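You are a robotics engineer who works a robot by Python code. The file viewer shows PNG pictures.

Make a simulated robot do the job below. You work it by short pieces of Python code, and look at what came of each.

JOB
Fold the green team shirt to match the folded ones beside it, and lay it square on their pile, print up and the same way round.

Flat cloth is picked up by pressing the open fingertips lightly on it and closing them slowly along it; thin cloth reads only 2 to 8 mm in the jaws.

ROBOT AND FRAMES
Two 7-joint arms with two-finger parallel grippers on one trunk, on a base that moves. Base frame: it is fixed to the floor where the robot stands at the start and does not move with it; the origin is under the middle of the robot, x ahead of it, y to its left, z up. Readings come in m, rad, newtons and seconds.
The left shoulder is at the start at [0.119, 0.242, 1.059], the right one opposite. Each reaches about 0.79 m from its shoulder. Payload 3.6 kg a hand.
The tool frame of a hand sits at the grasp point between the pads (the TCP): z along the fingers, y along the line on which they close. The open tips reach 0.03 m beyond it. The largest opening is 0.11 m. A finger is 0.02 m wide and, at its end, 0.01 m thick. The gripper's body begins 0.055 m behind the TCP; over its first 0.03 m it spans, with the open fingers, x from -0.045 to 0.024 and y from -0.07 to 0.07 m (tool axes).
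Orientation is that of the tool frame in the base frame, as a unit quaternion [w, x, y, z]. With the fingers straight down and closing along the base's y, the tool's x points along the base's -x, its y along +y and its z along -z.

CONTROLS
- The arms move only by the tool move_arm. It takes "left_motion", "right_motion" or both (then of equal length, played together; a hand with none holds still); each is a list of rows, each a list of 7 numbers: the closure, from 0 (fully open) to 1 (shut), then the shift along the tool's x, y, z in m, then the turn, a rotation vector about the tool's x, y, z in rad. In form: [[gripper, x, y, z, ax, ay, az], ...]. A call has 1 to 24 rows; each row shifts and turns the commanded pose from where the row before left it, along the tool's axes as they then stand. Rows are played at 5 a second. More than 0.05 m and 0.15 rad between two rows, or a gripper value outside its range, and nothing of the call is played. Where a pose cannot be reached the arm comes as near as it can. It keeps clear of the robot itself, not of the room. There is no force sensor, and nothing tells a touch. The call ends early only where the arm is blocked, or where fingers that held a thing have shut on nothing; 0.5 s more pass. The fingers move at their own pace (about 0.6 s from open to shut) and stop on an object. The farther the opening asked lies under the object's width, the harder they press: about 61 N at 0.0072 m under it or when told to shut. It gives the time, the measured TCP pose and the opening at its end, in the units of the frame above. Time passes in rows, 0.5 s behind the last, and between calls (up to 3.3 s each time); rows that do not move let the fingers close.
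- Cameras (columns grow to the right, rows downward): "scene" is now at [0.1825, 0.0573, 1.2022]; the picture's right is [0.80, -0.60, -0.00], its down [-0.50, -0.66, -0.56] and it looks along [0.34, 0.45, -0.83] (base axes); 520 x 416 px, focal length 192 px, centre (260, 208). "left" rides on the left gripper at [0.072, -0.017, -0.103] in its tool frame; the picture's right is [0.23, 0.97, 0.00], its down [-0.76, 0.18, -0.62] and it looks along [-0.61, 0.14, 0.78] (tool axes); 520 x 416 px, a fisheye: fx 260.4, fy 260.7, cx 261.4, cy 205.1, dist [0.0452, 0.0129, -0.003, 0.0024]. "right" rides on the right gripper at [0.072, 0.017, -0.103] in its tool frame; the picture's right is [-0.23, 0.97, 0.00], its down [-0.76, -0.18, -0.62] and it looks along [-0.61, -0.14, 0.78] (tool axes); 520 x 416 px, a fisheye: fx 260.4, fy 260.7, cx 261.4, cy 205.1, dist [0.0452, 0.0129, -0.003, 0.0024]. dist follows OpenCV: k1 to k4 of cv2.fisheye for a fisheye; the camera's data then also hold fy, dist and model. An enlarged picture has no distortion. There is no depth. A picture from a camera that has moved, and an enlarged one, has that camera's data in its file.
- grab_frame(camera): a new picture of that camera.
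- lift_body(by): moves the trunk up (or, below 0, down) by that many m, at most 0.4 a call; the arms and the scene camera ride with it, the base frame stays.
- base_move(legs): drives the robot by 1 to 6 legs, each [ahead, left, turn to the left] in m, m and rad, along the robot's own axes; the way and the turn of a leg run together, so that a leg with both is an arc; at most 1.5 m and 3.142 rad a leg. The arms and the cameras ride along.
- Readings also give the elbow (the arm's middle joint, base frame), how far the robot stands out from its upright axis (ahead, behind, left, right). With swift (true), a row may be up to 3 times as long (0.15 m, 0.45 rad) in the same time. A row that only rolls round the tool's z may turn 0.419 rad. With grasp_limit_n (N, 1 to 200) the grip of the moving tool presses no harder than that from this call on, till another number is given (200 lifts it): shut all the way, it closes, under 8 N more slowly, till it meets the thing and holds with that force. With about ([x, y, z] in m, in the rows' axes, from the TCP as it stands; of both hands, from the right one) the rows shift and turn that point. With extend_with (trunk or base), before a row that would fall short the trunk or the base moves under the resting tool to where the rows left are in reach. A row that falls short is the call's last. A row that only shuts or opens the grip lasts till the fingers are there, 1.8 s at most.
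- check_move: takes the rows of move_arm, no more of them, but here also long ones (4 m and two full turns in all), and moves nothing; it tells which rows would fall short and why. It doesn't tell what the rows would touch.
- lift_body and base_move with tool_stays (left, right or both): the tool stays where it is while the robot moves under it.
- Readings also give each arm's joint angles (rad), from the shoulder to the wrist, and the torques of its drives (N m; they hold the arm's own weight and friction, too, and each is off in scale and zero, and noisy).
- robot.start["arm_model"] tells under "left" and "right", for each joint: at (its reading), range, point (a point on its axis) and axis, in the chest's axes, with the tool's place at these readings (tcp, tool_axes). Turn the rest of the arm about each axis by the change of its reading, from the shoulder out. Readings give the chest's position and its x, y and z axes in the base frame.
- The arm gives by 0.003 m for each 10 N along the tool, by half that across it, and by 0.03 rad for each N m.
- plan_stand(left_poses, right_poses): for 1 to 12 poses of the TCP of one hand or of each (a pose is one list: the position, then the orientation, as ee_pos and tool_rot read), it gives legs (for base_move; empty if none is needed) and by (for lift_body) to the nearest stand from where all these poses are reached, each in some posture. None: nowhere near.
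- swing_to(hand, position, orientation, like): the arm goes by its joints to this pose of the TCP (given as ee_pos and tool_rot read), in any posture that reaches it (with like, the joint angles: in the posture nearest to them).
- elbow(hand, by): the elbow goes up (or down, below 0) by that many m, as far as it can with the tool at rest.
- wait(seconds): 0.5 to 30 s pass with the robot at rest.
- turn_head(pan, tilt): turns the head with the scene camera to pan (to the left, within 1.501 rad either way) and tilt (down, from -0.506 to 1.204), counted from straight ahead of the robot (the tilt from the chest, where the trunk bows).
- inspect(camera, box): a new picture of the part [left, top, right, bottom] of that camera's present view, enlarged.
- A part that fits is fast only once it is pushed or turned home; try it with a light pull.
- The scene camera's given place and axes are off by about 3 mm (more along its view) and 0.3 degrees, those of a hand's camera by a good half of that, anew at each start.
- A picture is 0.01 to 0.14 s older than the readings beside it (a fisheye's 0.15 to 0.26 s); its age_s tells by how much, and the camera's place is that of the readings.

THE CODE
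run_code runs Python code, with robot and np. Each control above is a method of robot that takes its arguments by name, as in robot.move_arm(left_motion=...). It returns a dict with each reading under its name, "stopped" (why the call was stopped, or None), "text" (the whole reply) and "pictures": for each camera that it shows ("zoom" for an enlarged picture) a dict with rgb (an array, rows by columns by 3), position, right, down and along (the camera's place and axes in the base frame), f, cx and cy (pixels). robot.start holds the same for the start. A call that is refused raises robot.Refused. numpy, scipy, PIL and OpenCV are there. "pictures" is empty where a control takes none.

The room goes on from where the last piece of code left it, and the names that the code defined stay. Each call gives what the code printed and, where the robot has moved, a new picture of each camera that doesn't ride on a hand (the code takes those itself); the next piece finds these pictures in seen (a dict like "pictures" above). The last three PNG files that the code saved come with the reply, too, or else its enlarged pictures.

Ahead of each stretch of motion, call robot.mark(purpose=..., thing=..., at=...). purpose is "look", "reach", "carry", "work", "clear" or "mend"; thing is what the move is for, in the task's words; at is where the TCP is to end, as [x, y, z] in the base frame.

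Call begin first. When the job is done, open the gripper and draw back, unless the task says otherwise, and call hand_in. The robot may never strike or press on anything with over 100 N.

Request:
begin()

```text
The code runs in /workdir/runs/start0.
time_s: 0.0
left_ee_pos: [0.2978, 0.4104, 1.117]
left_tool_rot: [0.0, -0.002, 1.0, -0.004]
left_grip_width: 0.11
left_joint angles: [2.238, -0.318, 0.977, 2.1, -0.154, 2.519, 0.11]
left_joint torques: [7.1, -0.75, -4.48, -4.3, 0.05, -0.07, 0.08]
left_elbow: [0.3951, 0.1672, 1.188]
right_ee_pos: [0.286, 0.0015, 1.051]
right_tool_rot: [-0.004, 0.004, 1.0, 0.0]
right_grip_width: 0.11
right_joint angles: [2.217, 0.127, -1.18, 2.112, -1.768, 2.143, -1.772]
right_joint torques: [10.17, 2.95, 4.67, -2.91, -0.09, 0.07, -0.1]
right_elbow: [0.408, -0.254, 1.1808]
trunk travel left (down, up): [-0.178, 0.585]
robot x, y, heading: [-0.0026, -0.0031, -0.003]
stands out: [0.48, 0.27, 0.48, 0.33]
chest position: [0.1008, 0.0004, 1.0643]
chest axes: [[0.9604, 0.0, -0.2786], [0.0, 1.0, -0.0001], [0.2786, 0.0001, 0.9604]]
head pan, tilt: [0.929, 0.97]
at 0 s; pictures: scene
```

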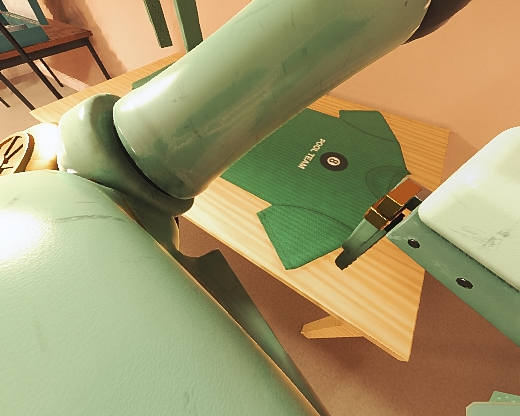

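```python
import numpy as np, cv2
from PIL import Image
print(robot.start.keys())
print(robot.start['arm_model'])
def save(p,name,scale=1):
    im=Image.fromarray(np.asarray(p['rgb']).astype(np.uint8))
    if scale!=1: im=im.resize((int(im.width*scale),int(im.height*scale)),Image.LANCZOS)
    im.save(name)
P={}
for c in ['scene','left','right']:
    r=robot.grab_frame(camera=c)
    p=r['pictures'][c]; P[c]=p
    print(c,{k:v for k,v in p.items() if k!='rgb'})
    save(p,c+'.png',2)
print(r['text'])
```

```text
dict_keys(['stopped', 'text', 'time_s', 'left_ee_pos', 'left_tool_rot', 'left_grip_width', 'left_joint angles', 'left_joint torques', 'left_elbow', 'right_ee_pos', 'right_tool_rot', 'right_grip_width', 'right_joint angles', 'right_joint torques', 'right_elbow', 'trunk travel left (down, up)', 'robot x, y, heading', 'stands out', 'chest position', 'chest axes', 'head pan, tilt', 'pictures', 'arm_model'])
{'left': {'at': [2.23716, -0.31782, 0.97756, 2.10015, -0.15359, 2.51903, 0.11065], 'range': [[-1.15192, 2.96706], [-0.40143, 2.56563], [-2.56563, 2.56563], [0.03491, 2.51327], [-2.86234, 2.86234], [-2.86234, 2.86234], [-3.00197, 3.00197]], 'point': [[0.0193, 0.1736, 0.0001], [0.0193, 0.2416, 0.0002], [0.0891, 0.2124, 0.0551], [0.248, 0.1671, 0.201], [0.2187, 0.248, 0.2449], [0.1208, 0.412, 0.2882], [0.1362, 0.4115, 0.2353]], 'axis': [[0.0, -1.0, -0.0001], [-0.6186, -0.0001, 0.7857], [-0.7464, 0.3126, -0.5876], [-0.6502, -0.531, 0.5434], [0.4996, -0.8376, -0.2208], [-0.2306, -0.8564, 0.4619], [-0.2791, 0.009, 0.9602]], 'slides': [False, False, False, False, False, False, False], 'tcp': [0.1738, 0.4103, 0.1057], 'tool_axes': [[-0.9603, -0.0036, -0.2791], [-0.0009, 1.0, -0.0096], [0.2791, -0.009, -0.9602]]}, 'right': {'at': [2.21639, 0.12689, -1.18002, 2.11185, -1.76784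, 2.14292, -1.77186], 'range': [[-1.15192, 2.96706], [-0.40143, 2.56563], [-2.56563, 2.56563], [0.03491, 2.51327], [-2.86234, 2.86234], [-2.86234, 2.86234], [-3.00197, 3.00197]], 'point': [[0.0193, -0.1738, 0.0001], [0.0193, -0.2418, 0.0001], [0.0934, -0.2536, 0.056], [0.2624, -0.2545, 0.1974], [0.2318, -0.1655, 0.2192], [0.1291, 0.0012, 0.2218], [0.1441, 0.0013, 0.1689]], 'axis': [[0.0, -1.0, -0.0001], [0.6022, 0.0001, -0.7984], [0.792, -0.1265, 0.5973], [-0.5952, -0.378, 0.7091], [-0.5245, 0.8513, 0.0135], [-0.6784, 0.1808, -0.7121], [0.2727, 0.0002, -0.9621]], 'slides': [False, False, False, False, False, False, False], 'tcp': [0.1809, 0.0013, 0.039], 'tool_axes': [[-0.9621, 0.0092, -0.2727], [0.0088, 1.0, 0.0027], [0.2727, 0.0002, -0.9621]]}}
scene {'position': array([0.1825, 0.0573, 1.2022]), 'right': array([ 8.002e-01, -5.997e-01, -4.000e-04]), 'down': array([-0.4951, -0.6603, -0.5647]), 'along': array([ 0.3383,  0.4521, -0.8253]), 'f': 191.7, 'cx': 260.0, 'cy': 208.0, 'age_s': 0.038}
left {'position': array([0.225 , 0.3947, 1.2226]), 'right': array([-0.2302,  0.9731, -0.0106]), 'down': array([0.7603, 0.1867, 0.6221]), 'along': array([ 0.6073,  0.1352, -0.7828]), 'f': 260.4, 'cx': 261.4, 'cy': 205.1, 'fy': 260.7, 'dist': array([ 0.0452,  0.0129, -0.003 ,  0.0024]), 'model': 'fisheye', 'age_s': 0.207}
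right {'position': array([0.2142, 0.0194, 1.1549]), 'right': array([ 0.2366,  0.9716, -0.0029]), 'down': array([ 0.7634, -0.1841,  0.6191]), 'along': array([ 0.6009, -0.1487, -0.7853]), 'f': 260.4, 'cx': 261.4, 'cy': 205.1, 'fy': 260.7, 'dist': array([ 0.0452,  0.0129, -0.003 ,  0.0024]), 'model': 'fisheye', 'age_s': 0.233}
taken
at 0 s; pictures: scene.png, left.png, right.png
```

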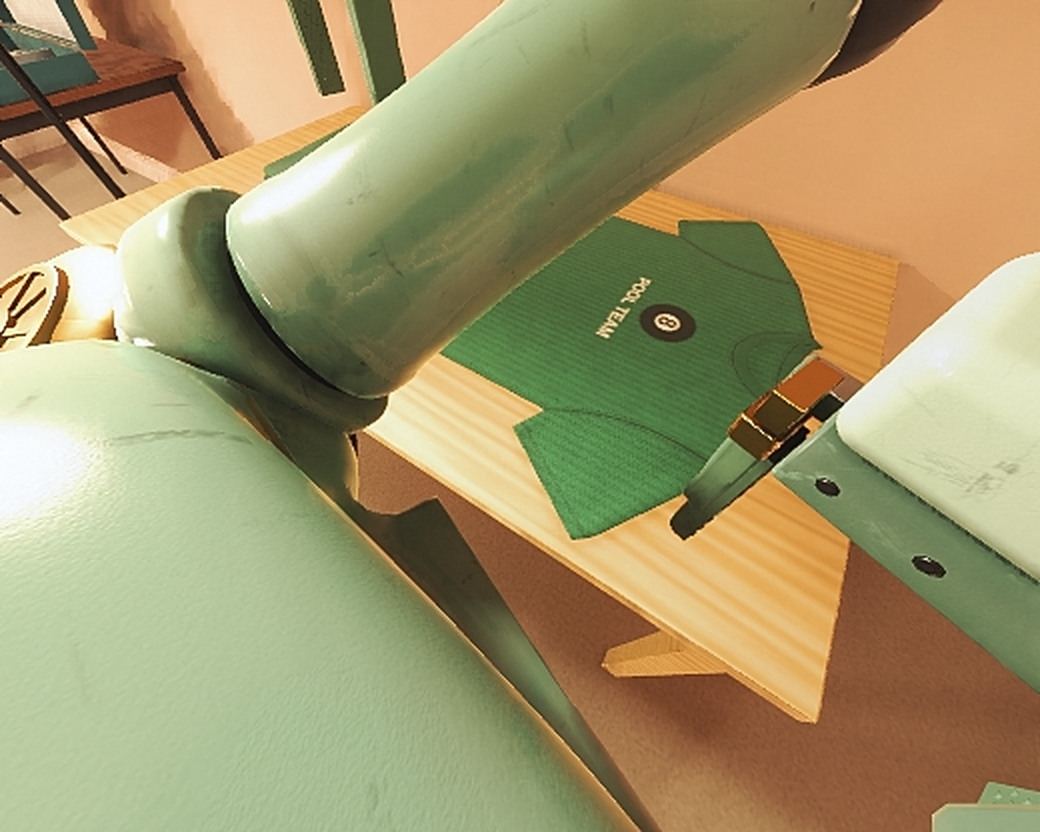

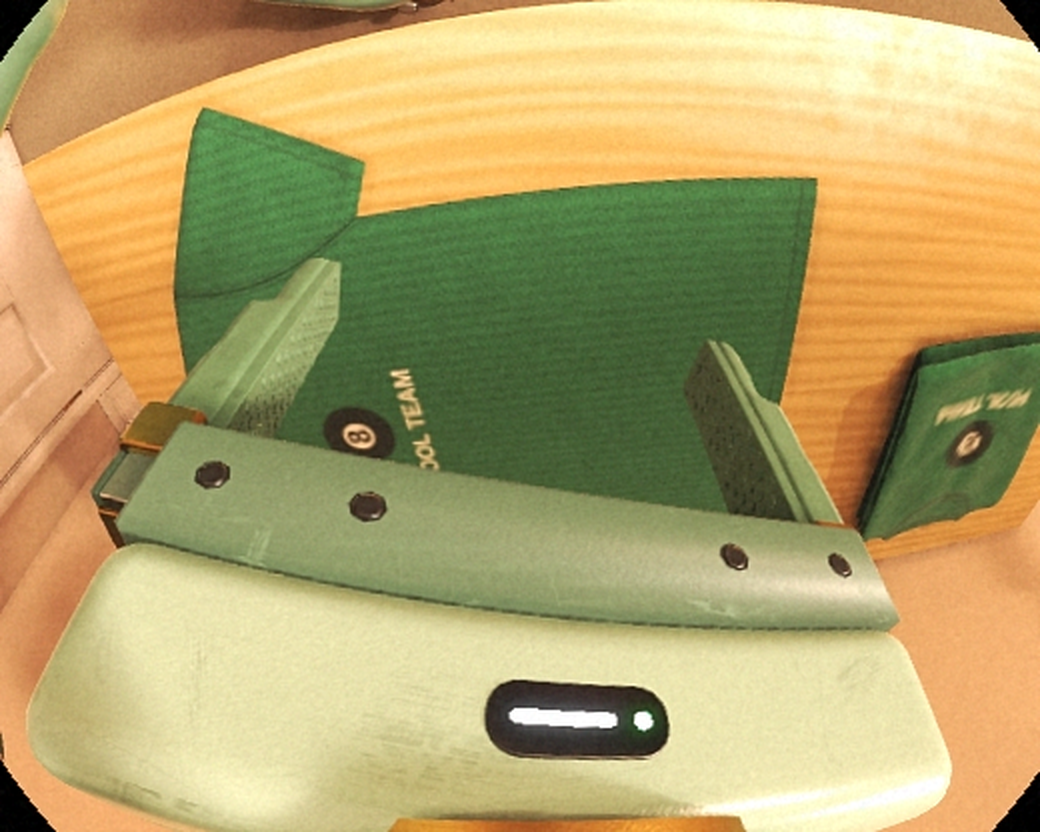

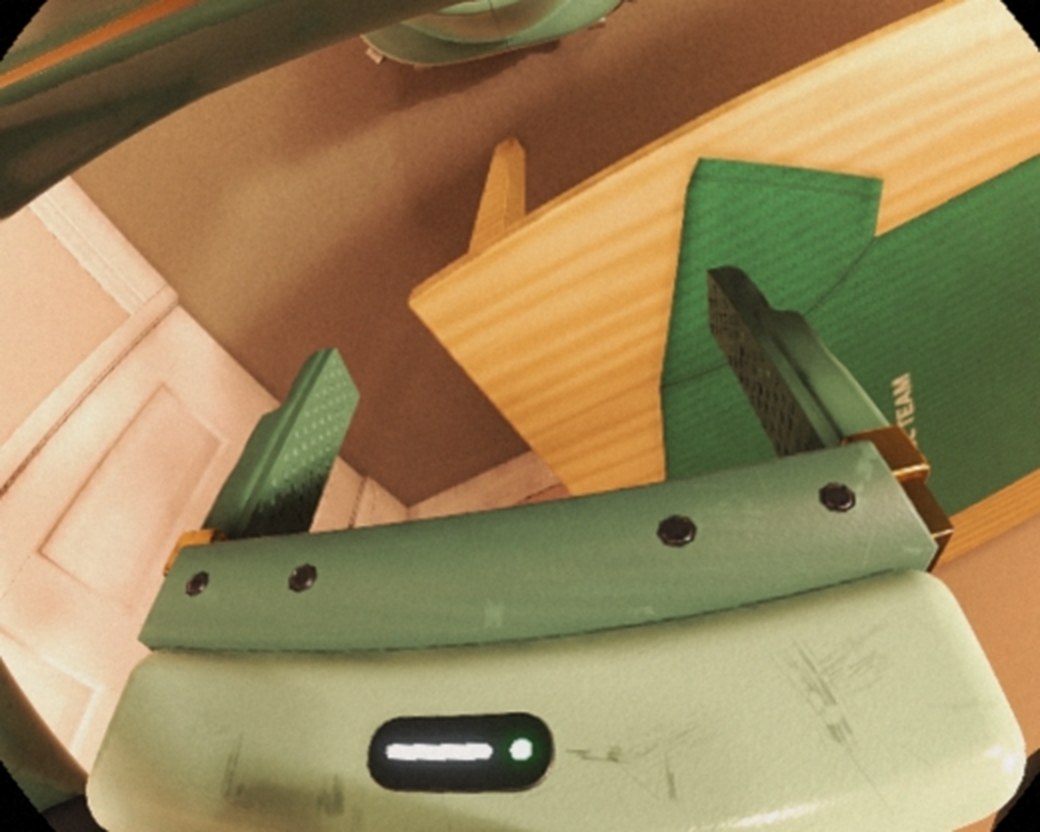

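```python
r=robot.inspect(camera='left',box=[410,150,520,290]); z1=r['pictures']['zoom']; save(z1,'z1.png'); print({k:v for k,v in z1.items() if k!='rgb'}, z1['rgb'].shape)
r=robot.inspect(camera='scene',box=[210,90,430,280]); z2=r['pictures']['zoom']; save(z2,'z2.png'); print({k:v for k,v in z2.items() if k!='rgb'}, z2['rgb'].shape)
print(robot.start['text'])
```

```text
{'position': array([0.225 , 0.3947, 1.2226]), 'right': array([-0.2302,  0.9731, -0.0106]), 'down': array([0.7603, 0.1867, 0.6221]), 'along': array([ 0.6073,  0.1352, -0.7828]), 'f': 636.8, 'cx': -401.8, 'cy': 204.3, 'age_s': 0.207} (520, 520, 3)
{'position': array([0.1825, 0.0573, 1.2022]), 'right': array([ 8.002e-01, -5.997e-01, -4.000e-04]), 'down': array([-0.4951, -0.6603, -0.5647]), 'along': array([ 0.3383,  0.4521, -0.8253]), 'f': 419.7, 'cx': 128.6, 'cy': 258.4, 'age_s': 0.038} (416, 520, 3)
time_s: 0.0
left_ee_pos: [0.2978, 0.4104, 1.117]
left_tool_rot: [0.0, -0.002, 1.0, -0.004]
left_grip_width: 0.11
left_joint angles: [2.238, -0.318, 0.977, 2.1, -0.154, 2.519, 0.11]
left_joint torques: [7.1, -0.75, -4.48, -4.3, 0.05, -0.07, 0.08]
left_elbow: [0.3951, 0.1672, 1.188]
right_ee_pos: [0.286, 0.0015, 1.051]
right_tool_rot: [-0.004, 0.004, 1.0, 0.0]
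right_grip_width: 0.11
right_joint angles: [2.217, 0.127, -1.18, 2.112, -1.768, 2.143, -1.772]
right_joint torques: [10.17, 2.95, 4.67, -2.91, -0.09, 0.07, -0.1]
right_elbow: [0.408, -0.254, 1.1808]
trunk travel left (down, up): [-0.178, 0.585]
robot x, y, heading: [-0.0026, -0.0031, -0.003]
stands out: [0.48, 0.27, 0.48, 0.33]
chest position: [0.1008, 0.0004, 1.0643]
chest axes: [[0.9604, 0.0, -0.2786], [0.0, 1.0, -0.0001], [0.2786, 0.0001, 0.9604]]
head pan, tilt: [0.929, 0.97]
at 0 s; pictures: z1.png, z2.png
```

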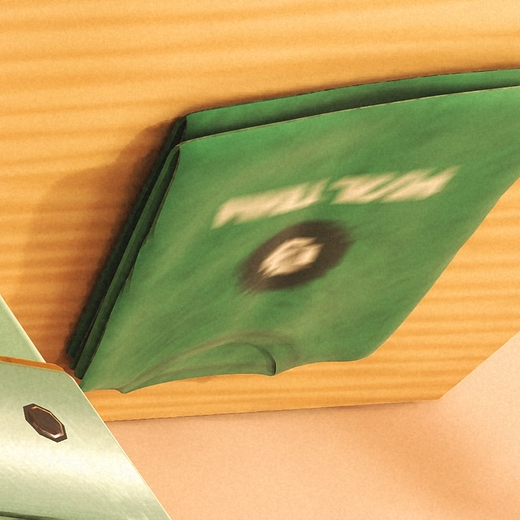

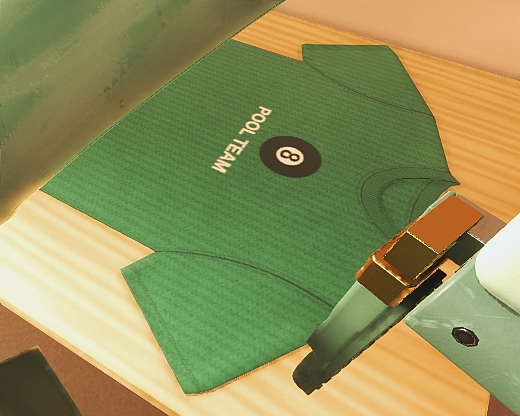

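```python
def ray(p,u,v):
    x=(u-p['cx'])/p['f']; y=(v-p['cy'])/p.get('fy',p['f'])
    if p.get('model')=='fisheye':
        k=p['dist']; td=np.hypot(x,y); t=td
        for _ in range(20):
            f=t*(1+k[0]*t**2+k[1]*t**4+k[2]*t**6+k[3]*t**8)-td
            df=1+3*k[0]*t**2+5*k[1]*t**4+7*k[2]*t**6+9*k[3]*t**8
            t-=f/df
        d=np.array([np.sin(t)*x/td,np.sin(t)*y/td,np.cos(t)])
    else:
        d=np.array([x,y,1.]); d/=np.linalg.norm(d)
    return d[0]*np.array(p['right'])+d[1]*np.array(p['down'])+d[2]*np.array(p['along'])
def proj(p,X):
    X=np.asarray(X,float); D=X-np.array(p['position'])
    x=D@np.array(p['right']); y=D@np.array(p['down']); z=D@np.array(p['along'])
    if p.get('model')=='fisheye':
        k=p['dist']; r=np.hypot(x,y)+1e-12; t=np.arctan2(r,z)
        td=t*(1+k[0]*t**2+k[1]*t**4+k[2]*t**6+k[3]*t**8)
        u=p['f']*td*x/r+p['cx']; v=p['fy']*td*y/r+p['cy']
        bad=t>1.35
    else:
        zz=np.where(z>1e-3,z,1e-3)
        u=p['f']*x/zz+p['cx']; v=p['f']*y/zz+p['cy']; bad=z<1e-3
    u=np.where(bad,-1e4,u); v=np.where(bad,-1e4,v)
    return u,v
def onz(p,u,v,z):
    d=ray(p,u,v); o=np.array(p['position']); return o+d*(z-o[2])/d[2]
def tri(obs):
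    A=np.zeros((3,3)); b=np.zeros(3)
    for p,u,v in obs:
        d=ray(p,u,v); M=np.eye(3)-np.outer(d,d); A+=M; b+=M@np.array(p['position'])
    X=np.linalg.solve(A,b)
    res=[np.linalg.norm(np.cross(X-np.array(p['position']),ray(p,u,v))) for p,u,v in obs]
    return X,np.round(res,4)
S,L,R=P['scene'],P['left'],P['right']
h=lambda a:(a-0.5)/2
print('sleeve outer', tri([(S,h(577),h(540)),(L,h(203),h(107)),(R,h(699),h(157))]))
print('sleeve inner', tri([(S,h(514),h(427)),(L,h(365),h(162)),(R,h(883),h(180))]))
print('armpit', tri([(S,h(543),h(409)),(L,h(358),h(216)),(R,h(877),h(237))]))
print('ball', tri([(S,h(668),h(322)),(L,h(359),h(436))]))
print('table corner', tri([(S,h(817),h(714)),(R,h(410),h(300))]))
```

```text
sleeve outer (array([0.3066582 , 0.12277874, 0.78056871]), array([0.0022, 0.0005, 0.0019]))
sleeve inner (array([0.33953221, 0.27942629, 0.78133823]), array([0.0013, 0.0008, 0.0021]))
armpit (array([0.38852127, 0.2783435 , 0.78141934]), array([0.0022, 0.0002, 0.0023]))
ball (array([0.65132752, 0.29274712, 0.78156323]), array([0.0014, 0.0014]))
table corner (array([ 0.32653583, -0.07547535,  0.88431569]), array([0.0009, 0.0009]))
at 0 s; pictures: none, as the robot has not moved
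```

```python
ZT=0.78
def ortho(p,z=ZT,xr=(0.1,1.2),yr=(-0.2,1.4),res=0.0015,grid=0.1):
    xs=np.arange(xr[1],xr[0],-res); ys=np.arange(yr[1],yr[0],-res)
    X,Y=np.meshgrid(xs,ys,indexing='ij')
    u,v=proj(p,np.stack([X,Y,np.full_like(X,z)],-1))
    im=cv2.remap(np.asarray(p['rgb']).astype(np.uint8),u.astype(np.float32),v.astype(np.float32),cv2.INTER_CUBIC)
    im=np.ascontiguousarray(im)
    if grid:
        for x in np.arange(np.ceil(xr[0]/grid)*grid,xr[1],grid):
            r=int(round((xr[1]-x)/res)); ov=im.copy(); cv2.line(ov,(0,r),(im.shape[1],r),(255,255,255),1); im=cv2.addWeighted(ov,0.35,im,0.65,0); cv2.putText(im,'%.2f'%x,(2,r-2),0,0.4,(0,0,255),1)
        for y in np.arange(np.ceil(yr[0]/grid)*grid,yr[1],grid):
            c=int(round((yr[1]-y)/res)); ov=im.copy(); cv2.line(ov,(c,0),(c,im.shape[0]),(255,255,255),1); im=cv2.addWeighted(ov,0.35,im,0.65,0); cv2.putText(im,'%.2f'%y,(c+2,12),0,0.4,(0,0,255),1)
    return im
for c in P: Image.fromarray(ortho(P[c])).save('o_'+c+'.png')
```

```text
at 0 s; pictures: o_scene.png, o_left.png, o_right.png
```

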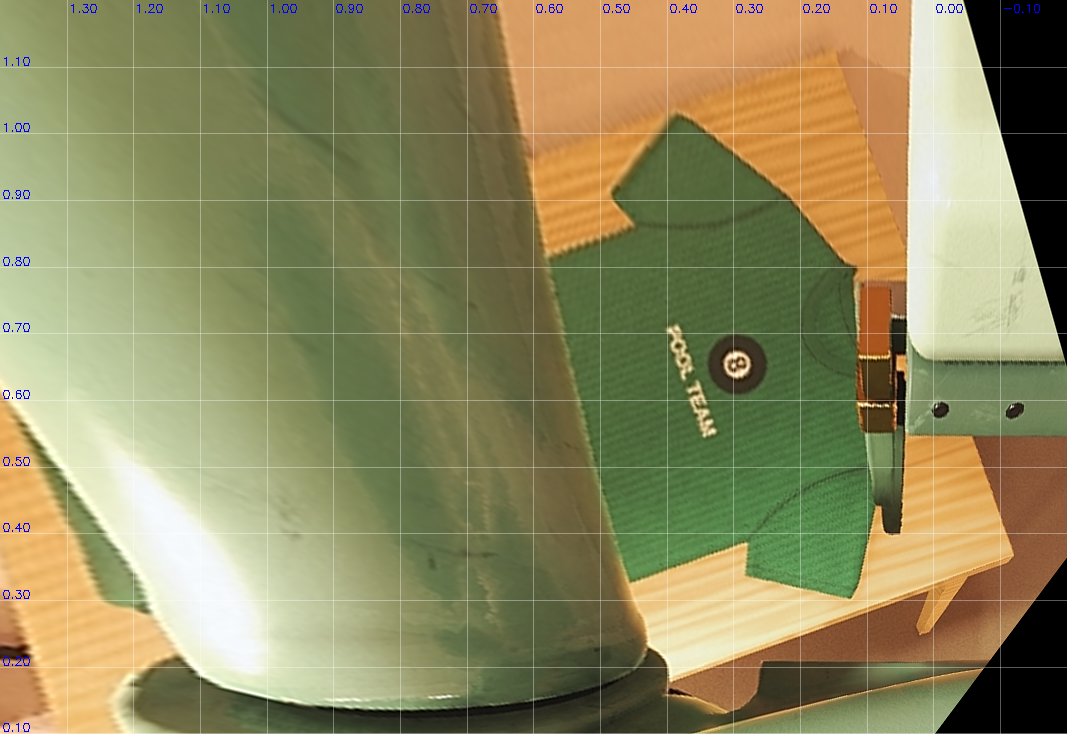

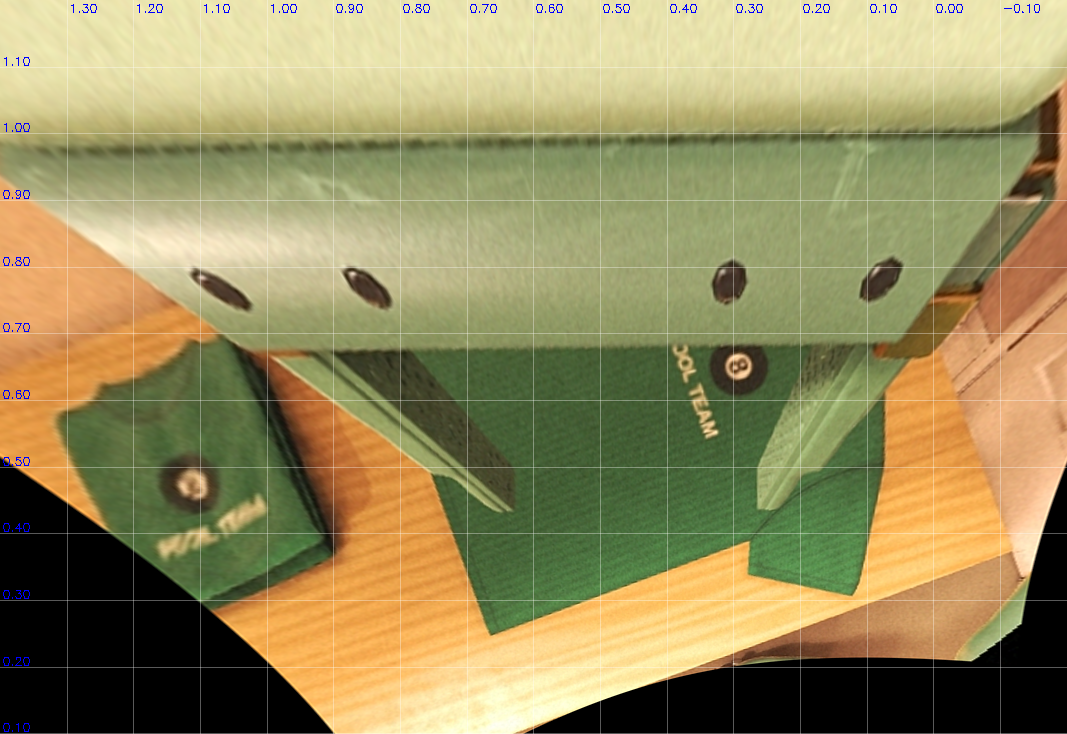

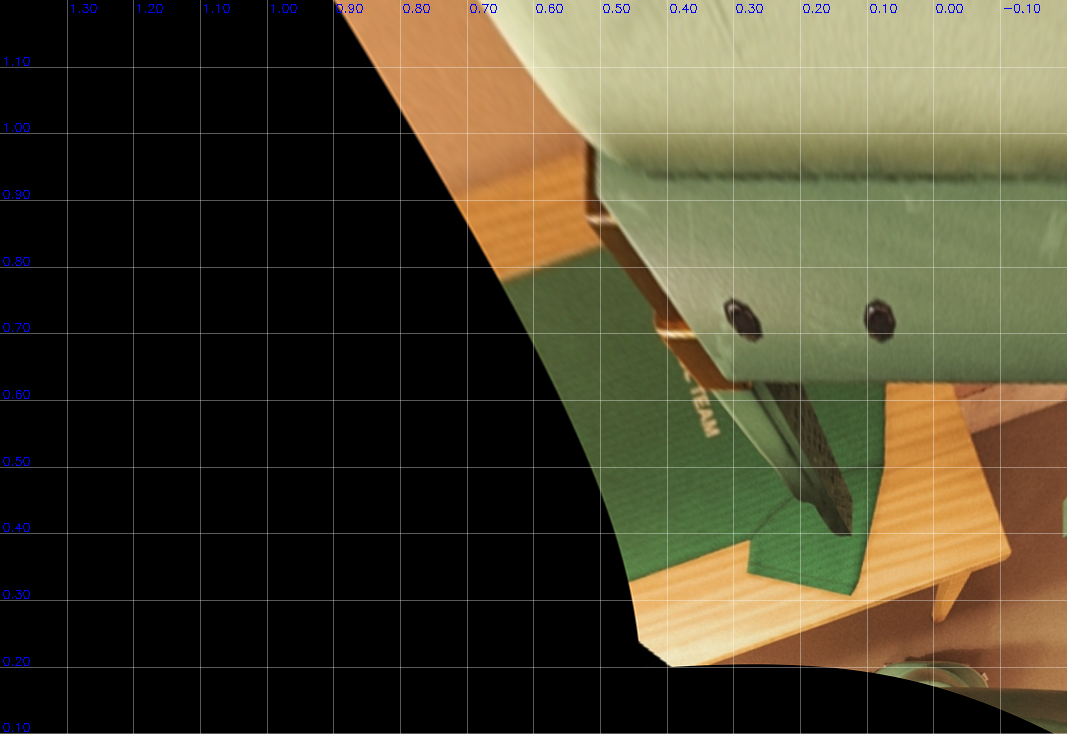

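```python
def pxy(c,r,xr=(0.1,1.2),yr=(-0.2,1.4),res=0.0015): return np.array([xr[1]-r*res, yr[1]-c*res])
pts={'tableFR':pxy(1012,555),'tableFL':pxy(668,683),'tableBR':pxy(838,50),'hemN':pxy(491,634),'armpitN':pxy(750,541),'slvN_in':pxy(749,574),'slvN_out':pxy(854,596),'shN':pxy(884,468),
 'armpitF':pxy(635,227),'slvF_in':pxy(611,192),'slvF_out':pxy(676,113),'shF':pxy(790,197),'neckF':pxy(856,268),'ball':pxy(738,365)}
d=pts['armpitN']-pts['hemN']; print('side dir',np.degrees(np.arctan2(d[1],d[0])))
d=pts['tableFR']-pts['tableFL']; print('table dir',np.degrees(np.arctan2(d[1],d[0])))
d=pts['tableBR']-pts['tableFR']; print('table dir',np.degrees(np.arctan2(d[1],d[0])))
d=pts['armpitF']-pts['armpitN']; print('armpit dir',np.degrees(np.arctan2(d[1],d[0])),np.linalg.norm(d))
TH=np.radians(19.5)
U=np.array([np.cos(TH),np.sin(TH)]); W=np.array([-np.sin(TH),np.cos(TH)])
for k,v in pts.items(): print(k,np.round(v,3),'uw',round(v@U,3),round(v@W,3))
r=robot.inspect(camera='right',box=[100,0,340,120]); z=r['pictures']['zoom']; save(z,'z1.png',1.5)
r=robot.inspect(camera='left',box=[0,0,260,100]); z=r['pictures']['zoom']; save(z,'z2.png',1.5)
for zz in [0,0.1,0.2,0.3]:
    print(zz,[np.round(onz(R,u/2,v/2,zz),2) for u,v in [(365,40),(420,68),(520,55),(620,8)]])
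print('foot',tri([(S,h(607),h(660)),(R,h(510),h(142))]), onz(S,h(607),h(660),0.03), onz(R,h(510),h(142),0.03))
```

```text
side dir -70.24813877128472
table dir -69.59011716619602
table dir 19.011618664147896
armpit dir 20.114854377490417 0.5015947069098716
tableFR [ 0.367 -0.118] uw 0.307 -0.234
tableFL [0.176 0.398] uw 0.298 0.317
tableBR [1.125 0.143] uw 1.108 -0.241
hemN [0.249 0.663] uw 0.456 0.542
armpitN [0.388 0.275] uw 0.458 0.13
slvN_in [0.339 0.276] uw 0.412 0.147
slvN_out [0.306 0.119] uw 0.328 0.01
shN [0.498 0.074] uw 0.494 -0.096
armpitF [0.859 0.447] uw 0.96 0.135
slvF_in [0.912 0.483] uw 1.021 0.151
slvF_out [1.03  0.386] uw 1.1 0.02
shF [0.904 0.215] uw 0.924 -0.099
neckF [0.798 0.116] uw 0.791 -0.157
ball [0.652 0.293] uw 0.713 0.058
0 [array([ 0.09, -0.28,  0.  ]), array([ 0.18, -0.19,  0.  ]), array([0.21, 0.01, 0.  ]), array([0.16, 0.23, 0.  ])]
0.1 [array([ 0.1 , -0.26,  0.1 ]), array([ 0.19, -0.17,  0.1 ]), array([0.21, 0.01, 0.1 ]), array([0.16, 0.21, 0.1 ])]
0.2 [array([ 0.11, -0.23,  0.2 ]), array([ 0.19, -0.16,  0.2 ]), array([0.21, 0.01, 0.2 ]), array([0.17, 0.19, 0.2 ])]
0.3 [array([ 0.12, -0.21,  0.3 ]), array([ 0.19, -0.14,  0.3 ]), array([0.21, 0.01, 0.3 ]), array([0.17, 0.17, 0.3 ])]
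foot (array([ 0.38374352, -0.04887969,  0.02685163]), array([0.0047, 0.0047])) [ 0.38485099 -0.04423603  0.03      ] [ 0.38162235 -0.05304637  0.03      ]
at 0 s; pictures: z1.png, z2.png
```

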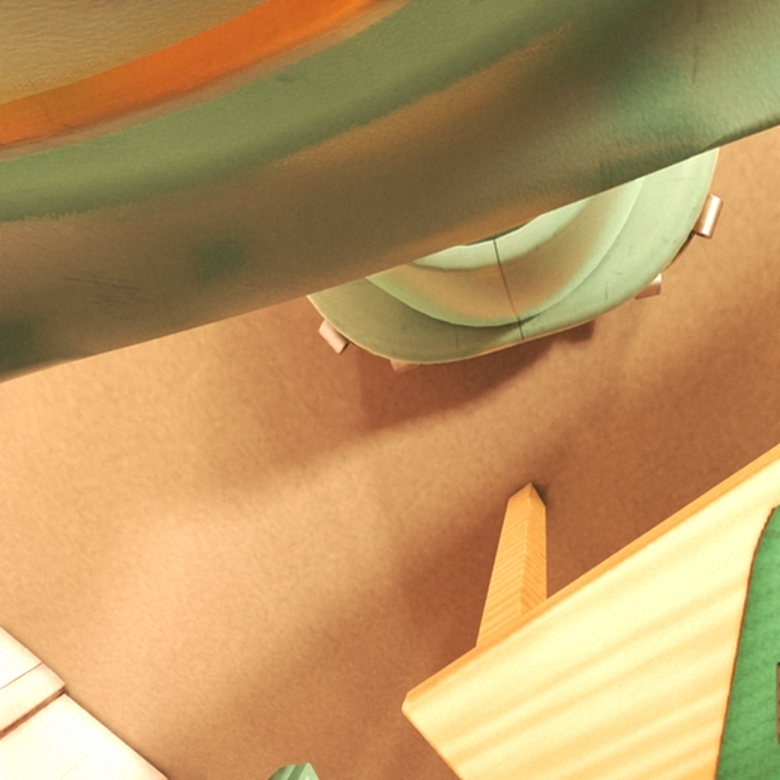

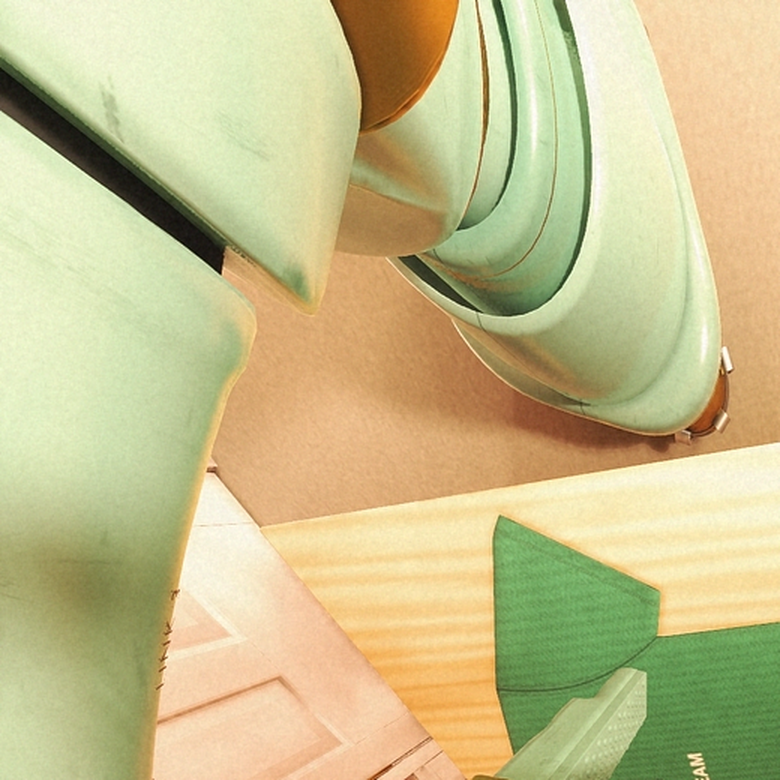

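```python
def planeview(p,o,a,b,na,nb,res):
    A,B=np.meshgrid(np.arange(na)*res,np.arange(nb)*res)
    X=np.array(o)+A[...,None]*np.array(a)+B[...,None]*np.array(b)
    u,v=proj(p,X)
    return np.ascontiguousarray(cv2.remap(np.asarray(p['rgb']).astype(np.uint8),u.astype(np.float32),v.astype(np.float32),cv2.INTER_CUBIC))
r=robot.inspect(camera='left',box=[0,0,260,100]); z=r['pictures']['zoom']
ims=[]
for pp in [z,L]:
    im=planeview(pp,[-0.2,0.05,1.2],[1,0,0],[0,0,-1],300,600,0.002)
    for x in np.arange(-0.2,0.4,0.1):
        c=int((x+0.2)/0.002+0.5); cv2.line(im,(c,0),(c,600),(0,0,255),1); cv2.putText(im,'%.1f'%x,(c+2,12),0,0.4,(0,0,255),1)
    for zz in np.arange(0.1,1.2,0.1):
        c=int((1.2-zz)/0.002+0.5); cv2.line(im,(0,c),(300,c),(0,0,255),1); cv2.putText(im,'%.1f'%zz,(2,c-2),0,0.4,(0,0,255),1)
    ims.append(im)
Image.fromarray(np.hstack(ims)).save('prof.png')
from scipy.spatial.transform import Rotation as Rot
from scipy.optimize import least_squares
def q2R(q): return Rot.from_quat([q[1],q[2],q[3],q[0]]).as_matrix()
def R2q(M):
    q=Rot.from_matrix(M).as_quat(); return [float(q[3]),float(q[0]),float(q[1]),float(q[2])]
AM=robot.start['arm_model']
def fk(hand,q):
    m=AM[hand]; Rm=np.eye(3); t=np.zeros(3); pts=[]
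    for i in range(7):
        p=np.array(m['point'][i]); pts.append(Rm@p+t)
        Ri=Rot.from_rotvec(np.array(m['axis'][i])*(q[i]-m['at'][i])).as_matrix()
        t=t+Rm@(p-Ri@p); Rm=Rm@Ri
    return Rm@np.array(m['tcp'])+t, Rm@np.array(m['tool_axes']).T, np.array(pts)
st=robot.start
C=np.array(st['chest axes']).T; c0=np.array(st['chest position'])
for hd in ['left','right']:
    p,M,pts_=fk(hd,st[hd+'_joint angles']); print(c0+C@p, st[hd+'_ee_pos'], np.round(C@M,3), c0+C@pts_[3])
# where would the planner stand for far poses
def down(yaw): return Rot.from_euler('z',yaw).as_matrix()@np.diag([-1.,1,-1])
for x in [0.6,0.7,0.75,0.8,0.85,0.9]:
    r=robot.plan_stand(left_poses=[[x,0.32,0.81]+R2q(down(-np.pi/2))],right_poses=[[x,-0.32,0.81]+R2q(down(np.pi/2))]); print(x,r['text'])
```

```text
[0.29705071 0.41066699 1.11765286] [0.2978, 0.4104, 1.117] [[-1.    -0.003  0.001]
 [-0.003  1.    -0.009]
 [-0.001 -0.009 -1.   ]] [0.39484897 0.1674567  1.1884688 ]
[0.2854277  0.00166799 1.05145104] [0.286, 0.0015, 1.051] [[-1.     0.009 -0.005]
 [ 0.009  1.     0.   ]
 [ 0.005  0.    -1.   ]] [ 0.40772874 -0.2541149   1.18097969]
0.6 legs: []
by: -0.1
0.7 legs: [[0.075, -0.075, 0.0]]
by: -0.1
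0.75 legs: [[0.45, -0.375, 0.0]]
by: 0.0
0.8 legs: [[0.45, -0.375, 0.0]]
by: -0.1
0.85 legs: [[0.675, -0.225, 0.0]]
by: 0.2
0.9 legs: [[0.6, -0.3, 0.0]]
by: 0.0
at 0 s; pictures: scene, prof.png
```

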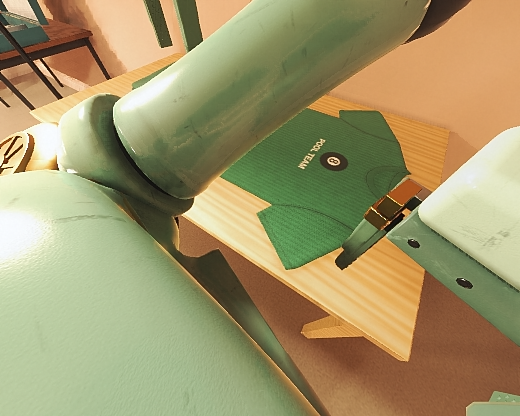

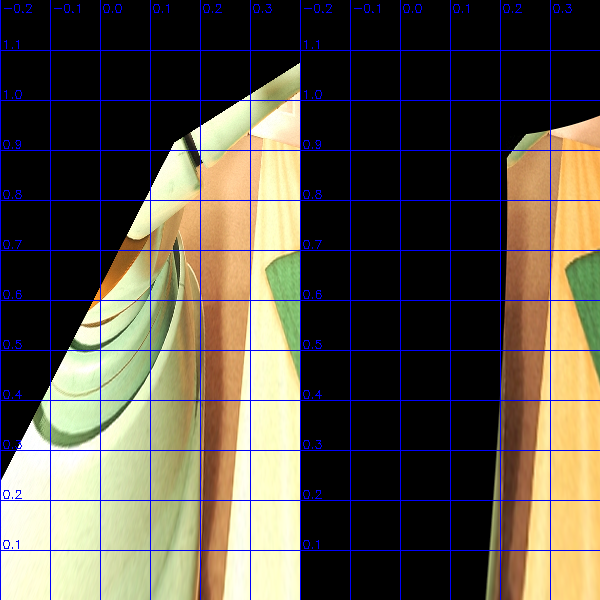

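```python
print('tip',tri([(z,316/1.5,315/1.5),(S,218,249)]))
def ik(hand,p,M,c0_,C_,q0=None,tries=8,margin=0.05,seed=0):
    m=AM[hand]; lo=np.array(m['range'])[:,0]+margin; hi=np.array(m['range'])[:,1]-margin
    pc=C_.T@(np.array(p)-c0_); Mc=C_.T@M
    rng=np.random.default_rng(seed); best=None
    for k in range(tries):
        qs=np.clip(q0,lo+1e-3,hi-1e-3) if (q0 is not None and k==0) else rng.uniform(lo,hi)
        def f(q):
            pp,MM,_=fk(hand,q)
            return np.r_[pp-pc,0.2*Rot.from_matrix(MM@Mc.T).as_rotvec(),0.0005*(q-qs)]
        s=least_squares(f,qs,bounds=(lo,hi),max_nfev=60)
        e=np.linalg.norm(s.fun[:6])
        if best is None or e<best[0]: best=(e,s.x)
        if e<1e-3: break
    return best
def tilt(M,ang,axis=(0,1,0)): return Rot.from_rotvec(-ang*np.array(axis,float)).as_matrix()@M  # +ang: fingers point ahead
import time
t0=time.time()
for tl in [0,0.3,0.6]:
  for x in [0.6,0.65,0.7,0.75,0.8]:
    out=[]
    for hd,y,yw in [('left',0.32,-np.pi/2),('left',0.32,np.pi/2),('right',-0.32,np.pi/2),('right',-0.32,-np.pi/2)]:
        e,q=ik(hd,[x,y,0.81],tilt(down(yw),tl),c0,C,q0=st[hd+'_joint angles'],tries=3)
        out.append(round(e,3))
    print(tl,x,out)
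print(time.time()-t0)
```

```text
tip (array([0.20503418, 0.16985215, 0.96030933]), array([0.008, 0.008]))
0 0.6 [np.float64(0.0), np.float64(0.0), np.float64(0.0), np.float64(0.0)]
0 0.65 [np.float64(0.0), np.float64(0.0), np.float64(0.0), np.float64(0.0)]
0 0.7 [np.float64(0.0), np.float64(0.0), np.float64(0.0), np.float64(0.0)]
0 0.75 [np.float64(0.026), np.float64(0.026), np.float64(0.026), np.float64(0.026)]
0 0.8 [np.float64(0.062), np.float64(0.062), np.float64(0.062), np.float64(0.062)]
0.3 0.6 [np.float64(0.0), np.float64(0.0), np.float64(0.0), np.float64(0.0)]
0.3 0.65 [np.float64(0.0), np.float64(0.0), np.float64(0.0), np.float64(0.0)]
0.3 0.7 [np.float64(0.0), np.float64(0.0), np.float64(0.0), np.float64(0.0)]
0.3 0.75 [np.float64(0.0), np.float64(0.0), np.float64(0.0), np.float64(0.0)]
0.3 0.8 [np.float64(0.023), np.float64(0.023), np.float64(0.023), np.float64(0.023)]
0.6 0.6 [np.float64(0.0), np.float64(0.0), np.float64(0.0), np.float64(0.0)]
0.6 0.65 [np.float64(0.0), np.float64(0.0), np.float64(0.0), np.float64(0.0)]
0.6 0.7 [np.float64(0.0), np.float64(0.0), np.float64(0.0), np.float64(0.0)]
0.6 0.75 [np.float64(0.0), np.float64(0.0), np.float64(0.0), np.float64(0.0)]
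0.6 0.8 [np.float64(0.0), np.float64(0.0), np.float64(0.0), np.float64(0.0)]
5.338099956512451
at 0 s; pictures: none, as the robot has not moved
```

```python
TH=np.radians(19.8)
U=np.array([np.cos(TH),np.sin(TH),0]); W=np.array([-np.sin(TH),np.cos(TH),0]); Z=np.array([0,0,1.])
RT=np.stack([U,W,Z],1)   # table axes -> base axes
def B(u,w,z): return RT@np.array([u,w,z],float)
def T(p): return RT.T@np.array(p,float)
r=robot.inspect(camera='left',box=[410,150,520,290]); pileview0=r['pictures']['zoom']
def leg_to(cur,goal_xy,goal_th):
    x,y,th=cur; d=np.array(goal_xy)-np.array([x,y]); dl=np.array([[np.cos(th),np.sin(th)],[-np.sin(th),np.cos(th)]])@d
    a=goal_th-th
    V=np.eye(2) if abs(a)<1e-6 else np.array([[np.sin(a),-(1-np.cos(a))],[1-np.cos(a),np.sin(a)]])/a
    v=np.linalg.solve(V,dl); return [float(v[0]),float(v[1]),float(a)]
leg=leg_to(st['robot x, y, heading'],B(0.04,0.20,0)[:2],TH); print(leg)
robot.mark(purpose='reach',thing='green team shirt',at=[float(v) for v in B(0.59,0.52,0.81)])
r=robot.base_move(legs=[leg]); last=r
print(r['text'])
x,y,th=r['robot x, y, heading']; print(T([x,y,0]),np.degrees(th))
P1={}
for c in ['left','right']:
    P1[c]=robot.grab_frame(camera=c)['pictures'][c]; save(P1[c],c+'.png',2)
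```

```text
[0.007842694564202269, 0.2075670430073849, 0.3485751918948773]
time_s: 2.1
left_ee_pos: [0.1003, 0.6976, 1.1167]
left_tool_rot: [0.001, -0.184, 0.983, -0.005]
left_grip_width: 0.11
left_joint angles: [2.238, -0.319, 0.977, 2.1, -0.154, 2.52, 0.112]
left_joint torques: [7.19, -0.2, -4.25, -4.38, 0.02, -0.04, 0.08]
left_elbow: [0.278, 0.504, 1.188]
right_ee_pos: [0.2351, 0.311, 1.0509]
right_tool_rot: [-0.004, -0.177, 0.984, -0.001]
right_grip_width: 0.11
right_joint angles: [2.217, 0.127, -1.18, 2.112, -1.766, 2.143, -1.772]
right_joint torques: [9.57, 2.81, 4.66, -3.29, -0.17, 0.12, -0.07]
right_elbow: [0.441, 0.1161, 1.181]
trunk travel left (down, up): [-0.178, 0.585]
robot x, y, heading: [-0.0313, 0.2085, 0.372]
stands out: [0.48, 0.3, 0.48, 0.33]
chest position: [0.0628, 0.2438, 1.0643]
chest axes: [[0.8969, 0.3435, -0.2786], [-0.3578, 0.9338, -0.0006], [0.26, 0.1002, 0.9604]]
head pan, tilt: [0.929, 0.97]
[0.04117729 0.20677614 0.        ] 21.314029978866625
at 2 s; pictures: scene, left.png, right.png
```

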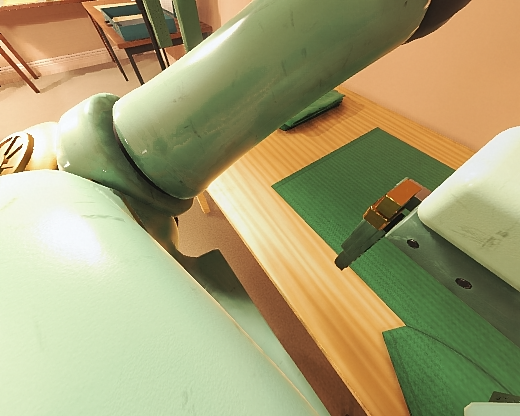

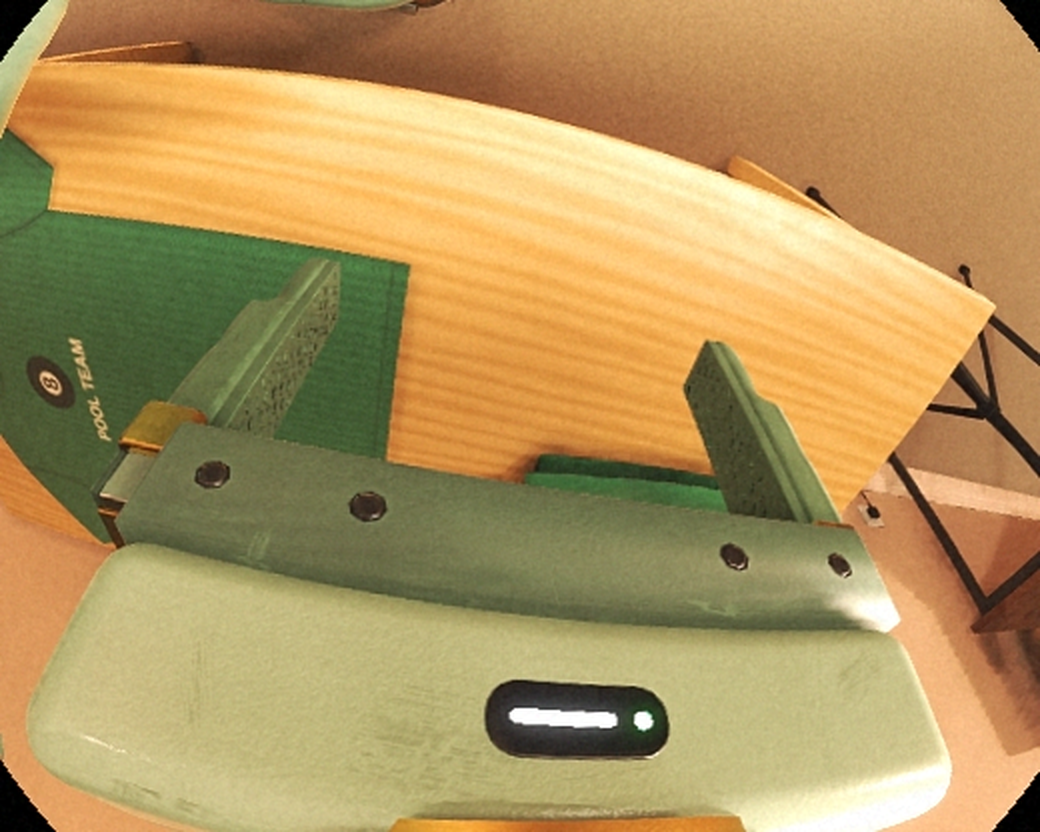

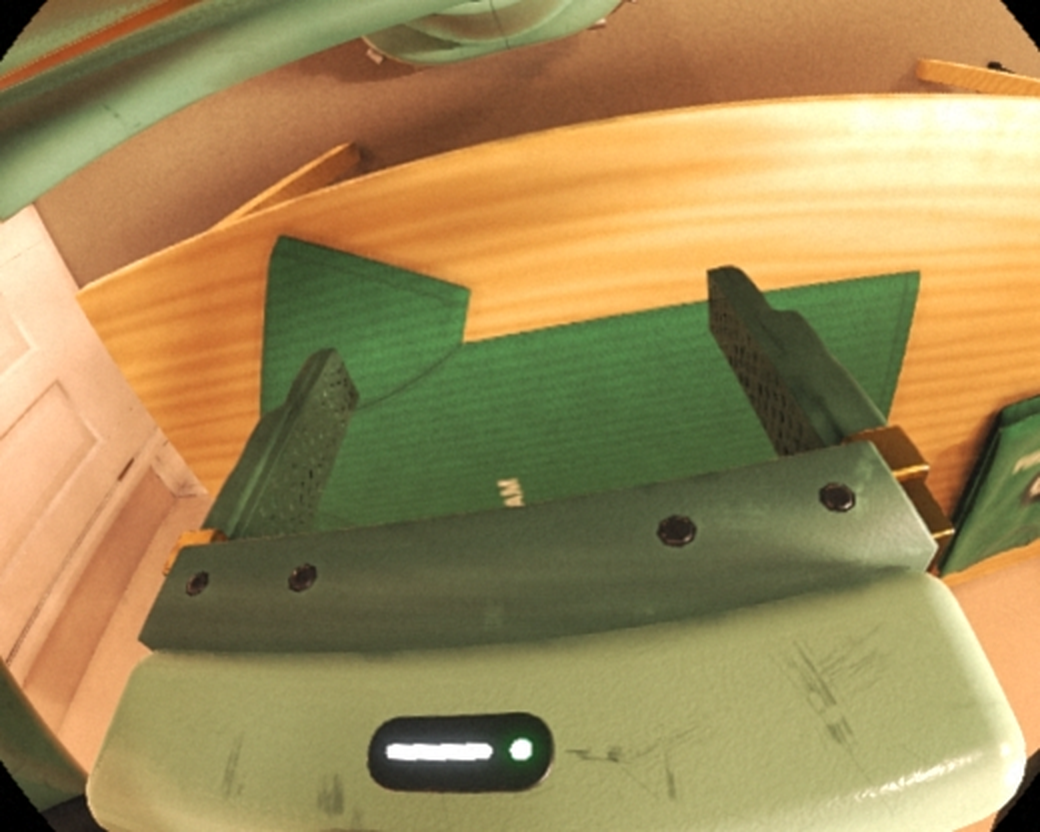

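```python
P1['scene']=seen['scene']
def orthoT(p,z=ZT,ur=(0.2,1.2),wr=(-0.3,1.3),res=0.0015,grid=0.1):
    xs=np.arange(ur[1],ur[0],-res); ys=np.arange(wr[1],wr[0],-res)
    X,Y=np.meshgrid(xs,ys,indexing='ij')
    u,v=proj(p,np.stack([X,Y,np.full_like(X,z)],-1)@RT.T)
    im=np.ascontiguousarray(cv2.remap(np.asarray(p['rgb']).astype(np.uint8),u.astype(np.float32),v.astype(np.float32),cv2.INTER_CUBIC))
    if grid:
        ov=im.copy()
        gx=np.arange(np.ceil(ur[0]/grid-1e-6)*grid,ur[1],grid); gy=np.arange(np.ceil(wr[0]/grid-1e-6)*grid,wr[1],grid)
        for x in gx: r=int(round((ur[1]-x)/res)); cv2.line(ov,(0,r),(im.shape[1],r),(255,255,255),1)
        for y in gy: c=int(round((wr[1]-y)/res)); cv2.line(ov,(c,0),(c,im.shape[0]),(255,255,255),1)
        im=cv2.addWeighted(ov,0.3,im,0.7,0)
        for x in gx: r=int(round((ur[1]-x)/res)); cv2.putText(im,'%.2f'%x,(2,r-2),0,0.4,(0,0,255),1)
        for y in gy: c=int(round((wr[1]-y)/res)); cv2.putText(im,'%.2f'%y,(c+2,12),0,0.4,(0,0,255),1)
    return im
def sv(im,n): Image.fromarray(im).save(n)
sv(np.vstack([orthoT(P1['left'],ur=(0.25,0.85)),orthoT(P1['right'],ur=(0.25,0.85)),orthoT(L,ur=(0.25,0.85))]),'o1.png')
zs=robot.inspect(camera='scene',box=[270,75,360,145])['pictures']['zoom']; 
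zl=robot.inspect(camera='left',box=[255,200,375,280])['pictures']['zoom']
zr=robot.inspect(camera='right',box=[450,185,520,295])['pictures']['zoom']
save(zs,'z1.png',2)
print(zl['rgb'].shape,zr['rgb'].shape)
sv(np.hstack([zl['rgb'][:520],zr['rgb'][:520]]) if zl['rgb'].shape[0]==zr['rgb'].shape[0] else zl['rgb'],'z2.png')
```

```text
(520, 520, 3) (520, 520, 3)
at 2 s; pictures: o1.png, z1.png, z2.png
```

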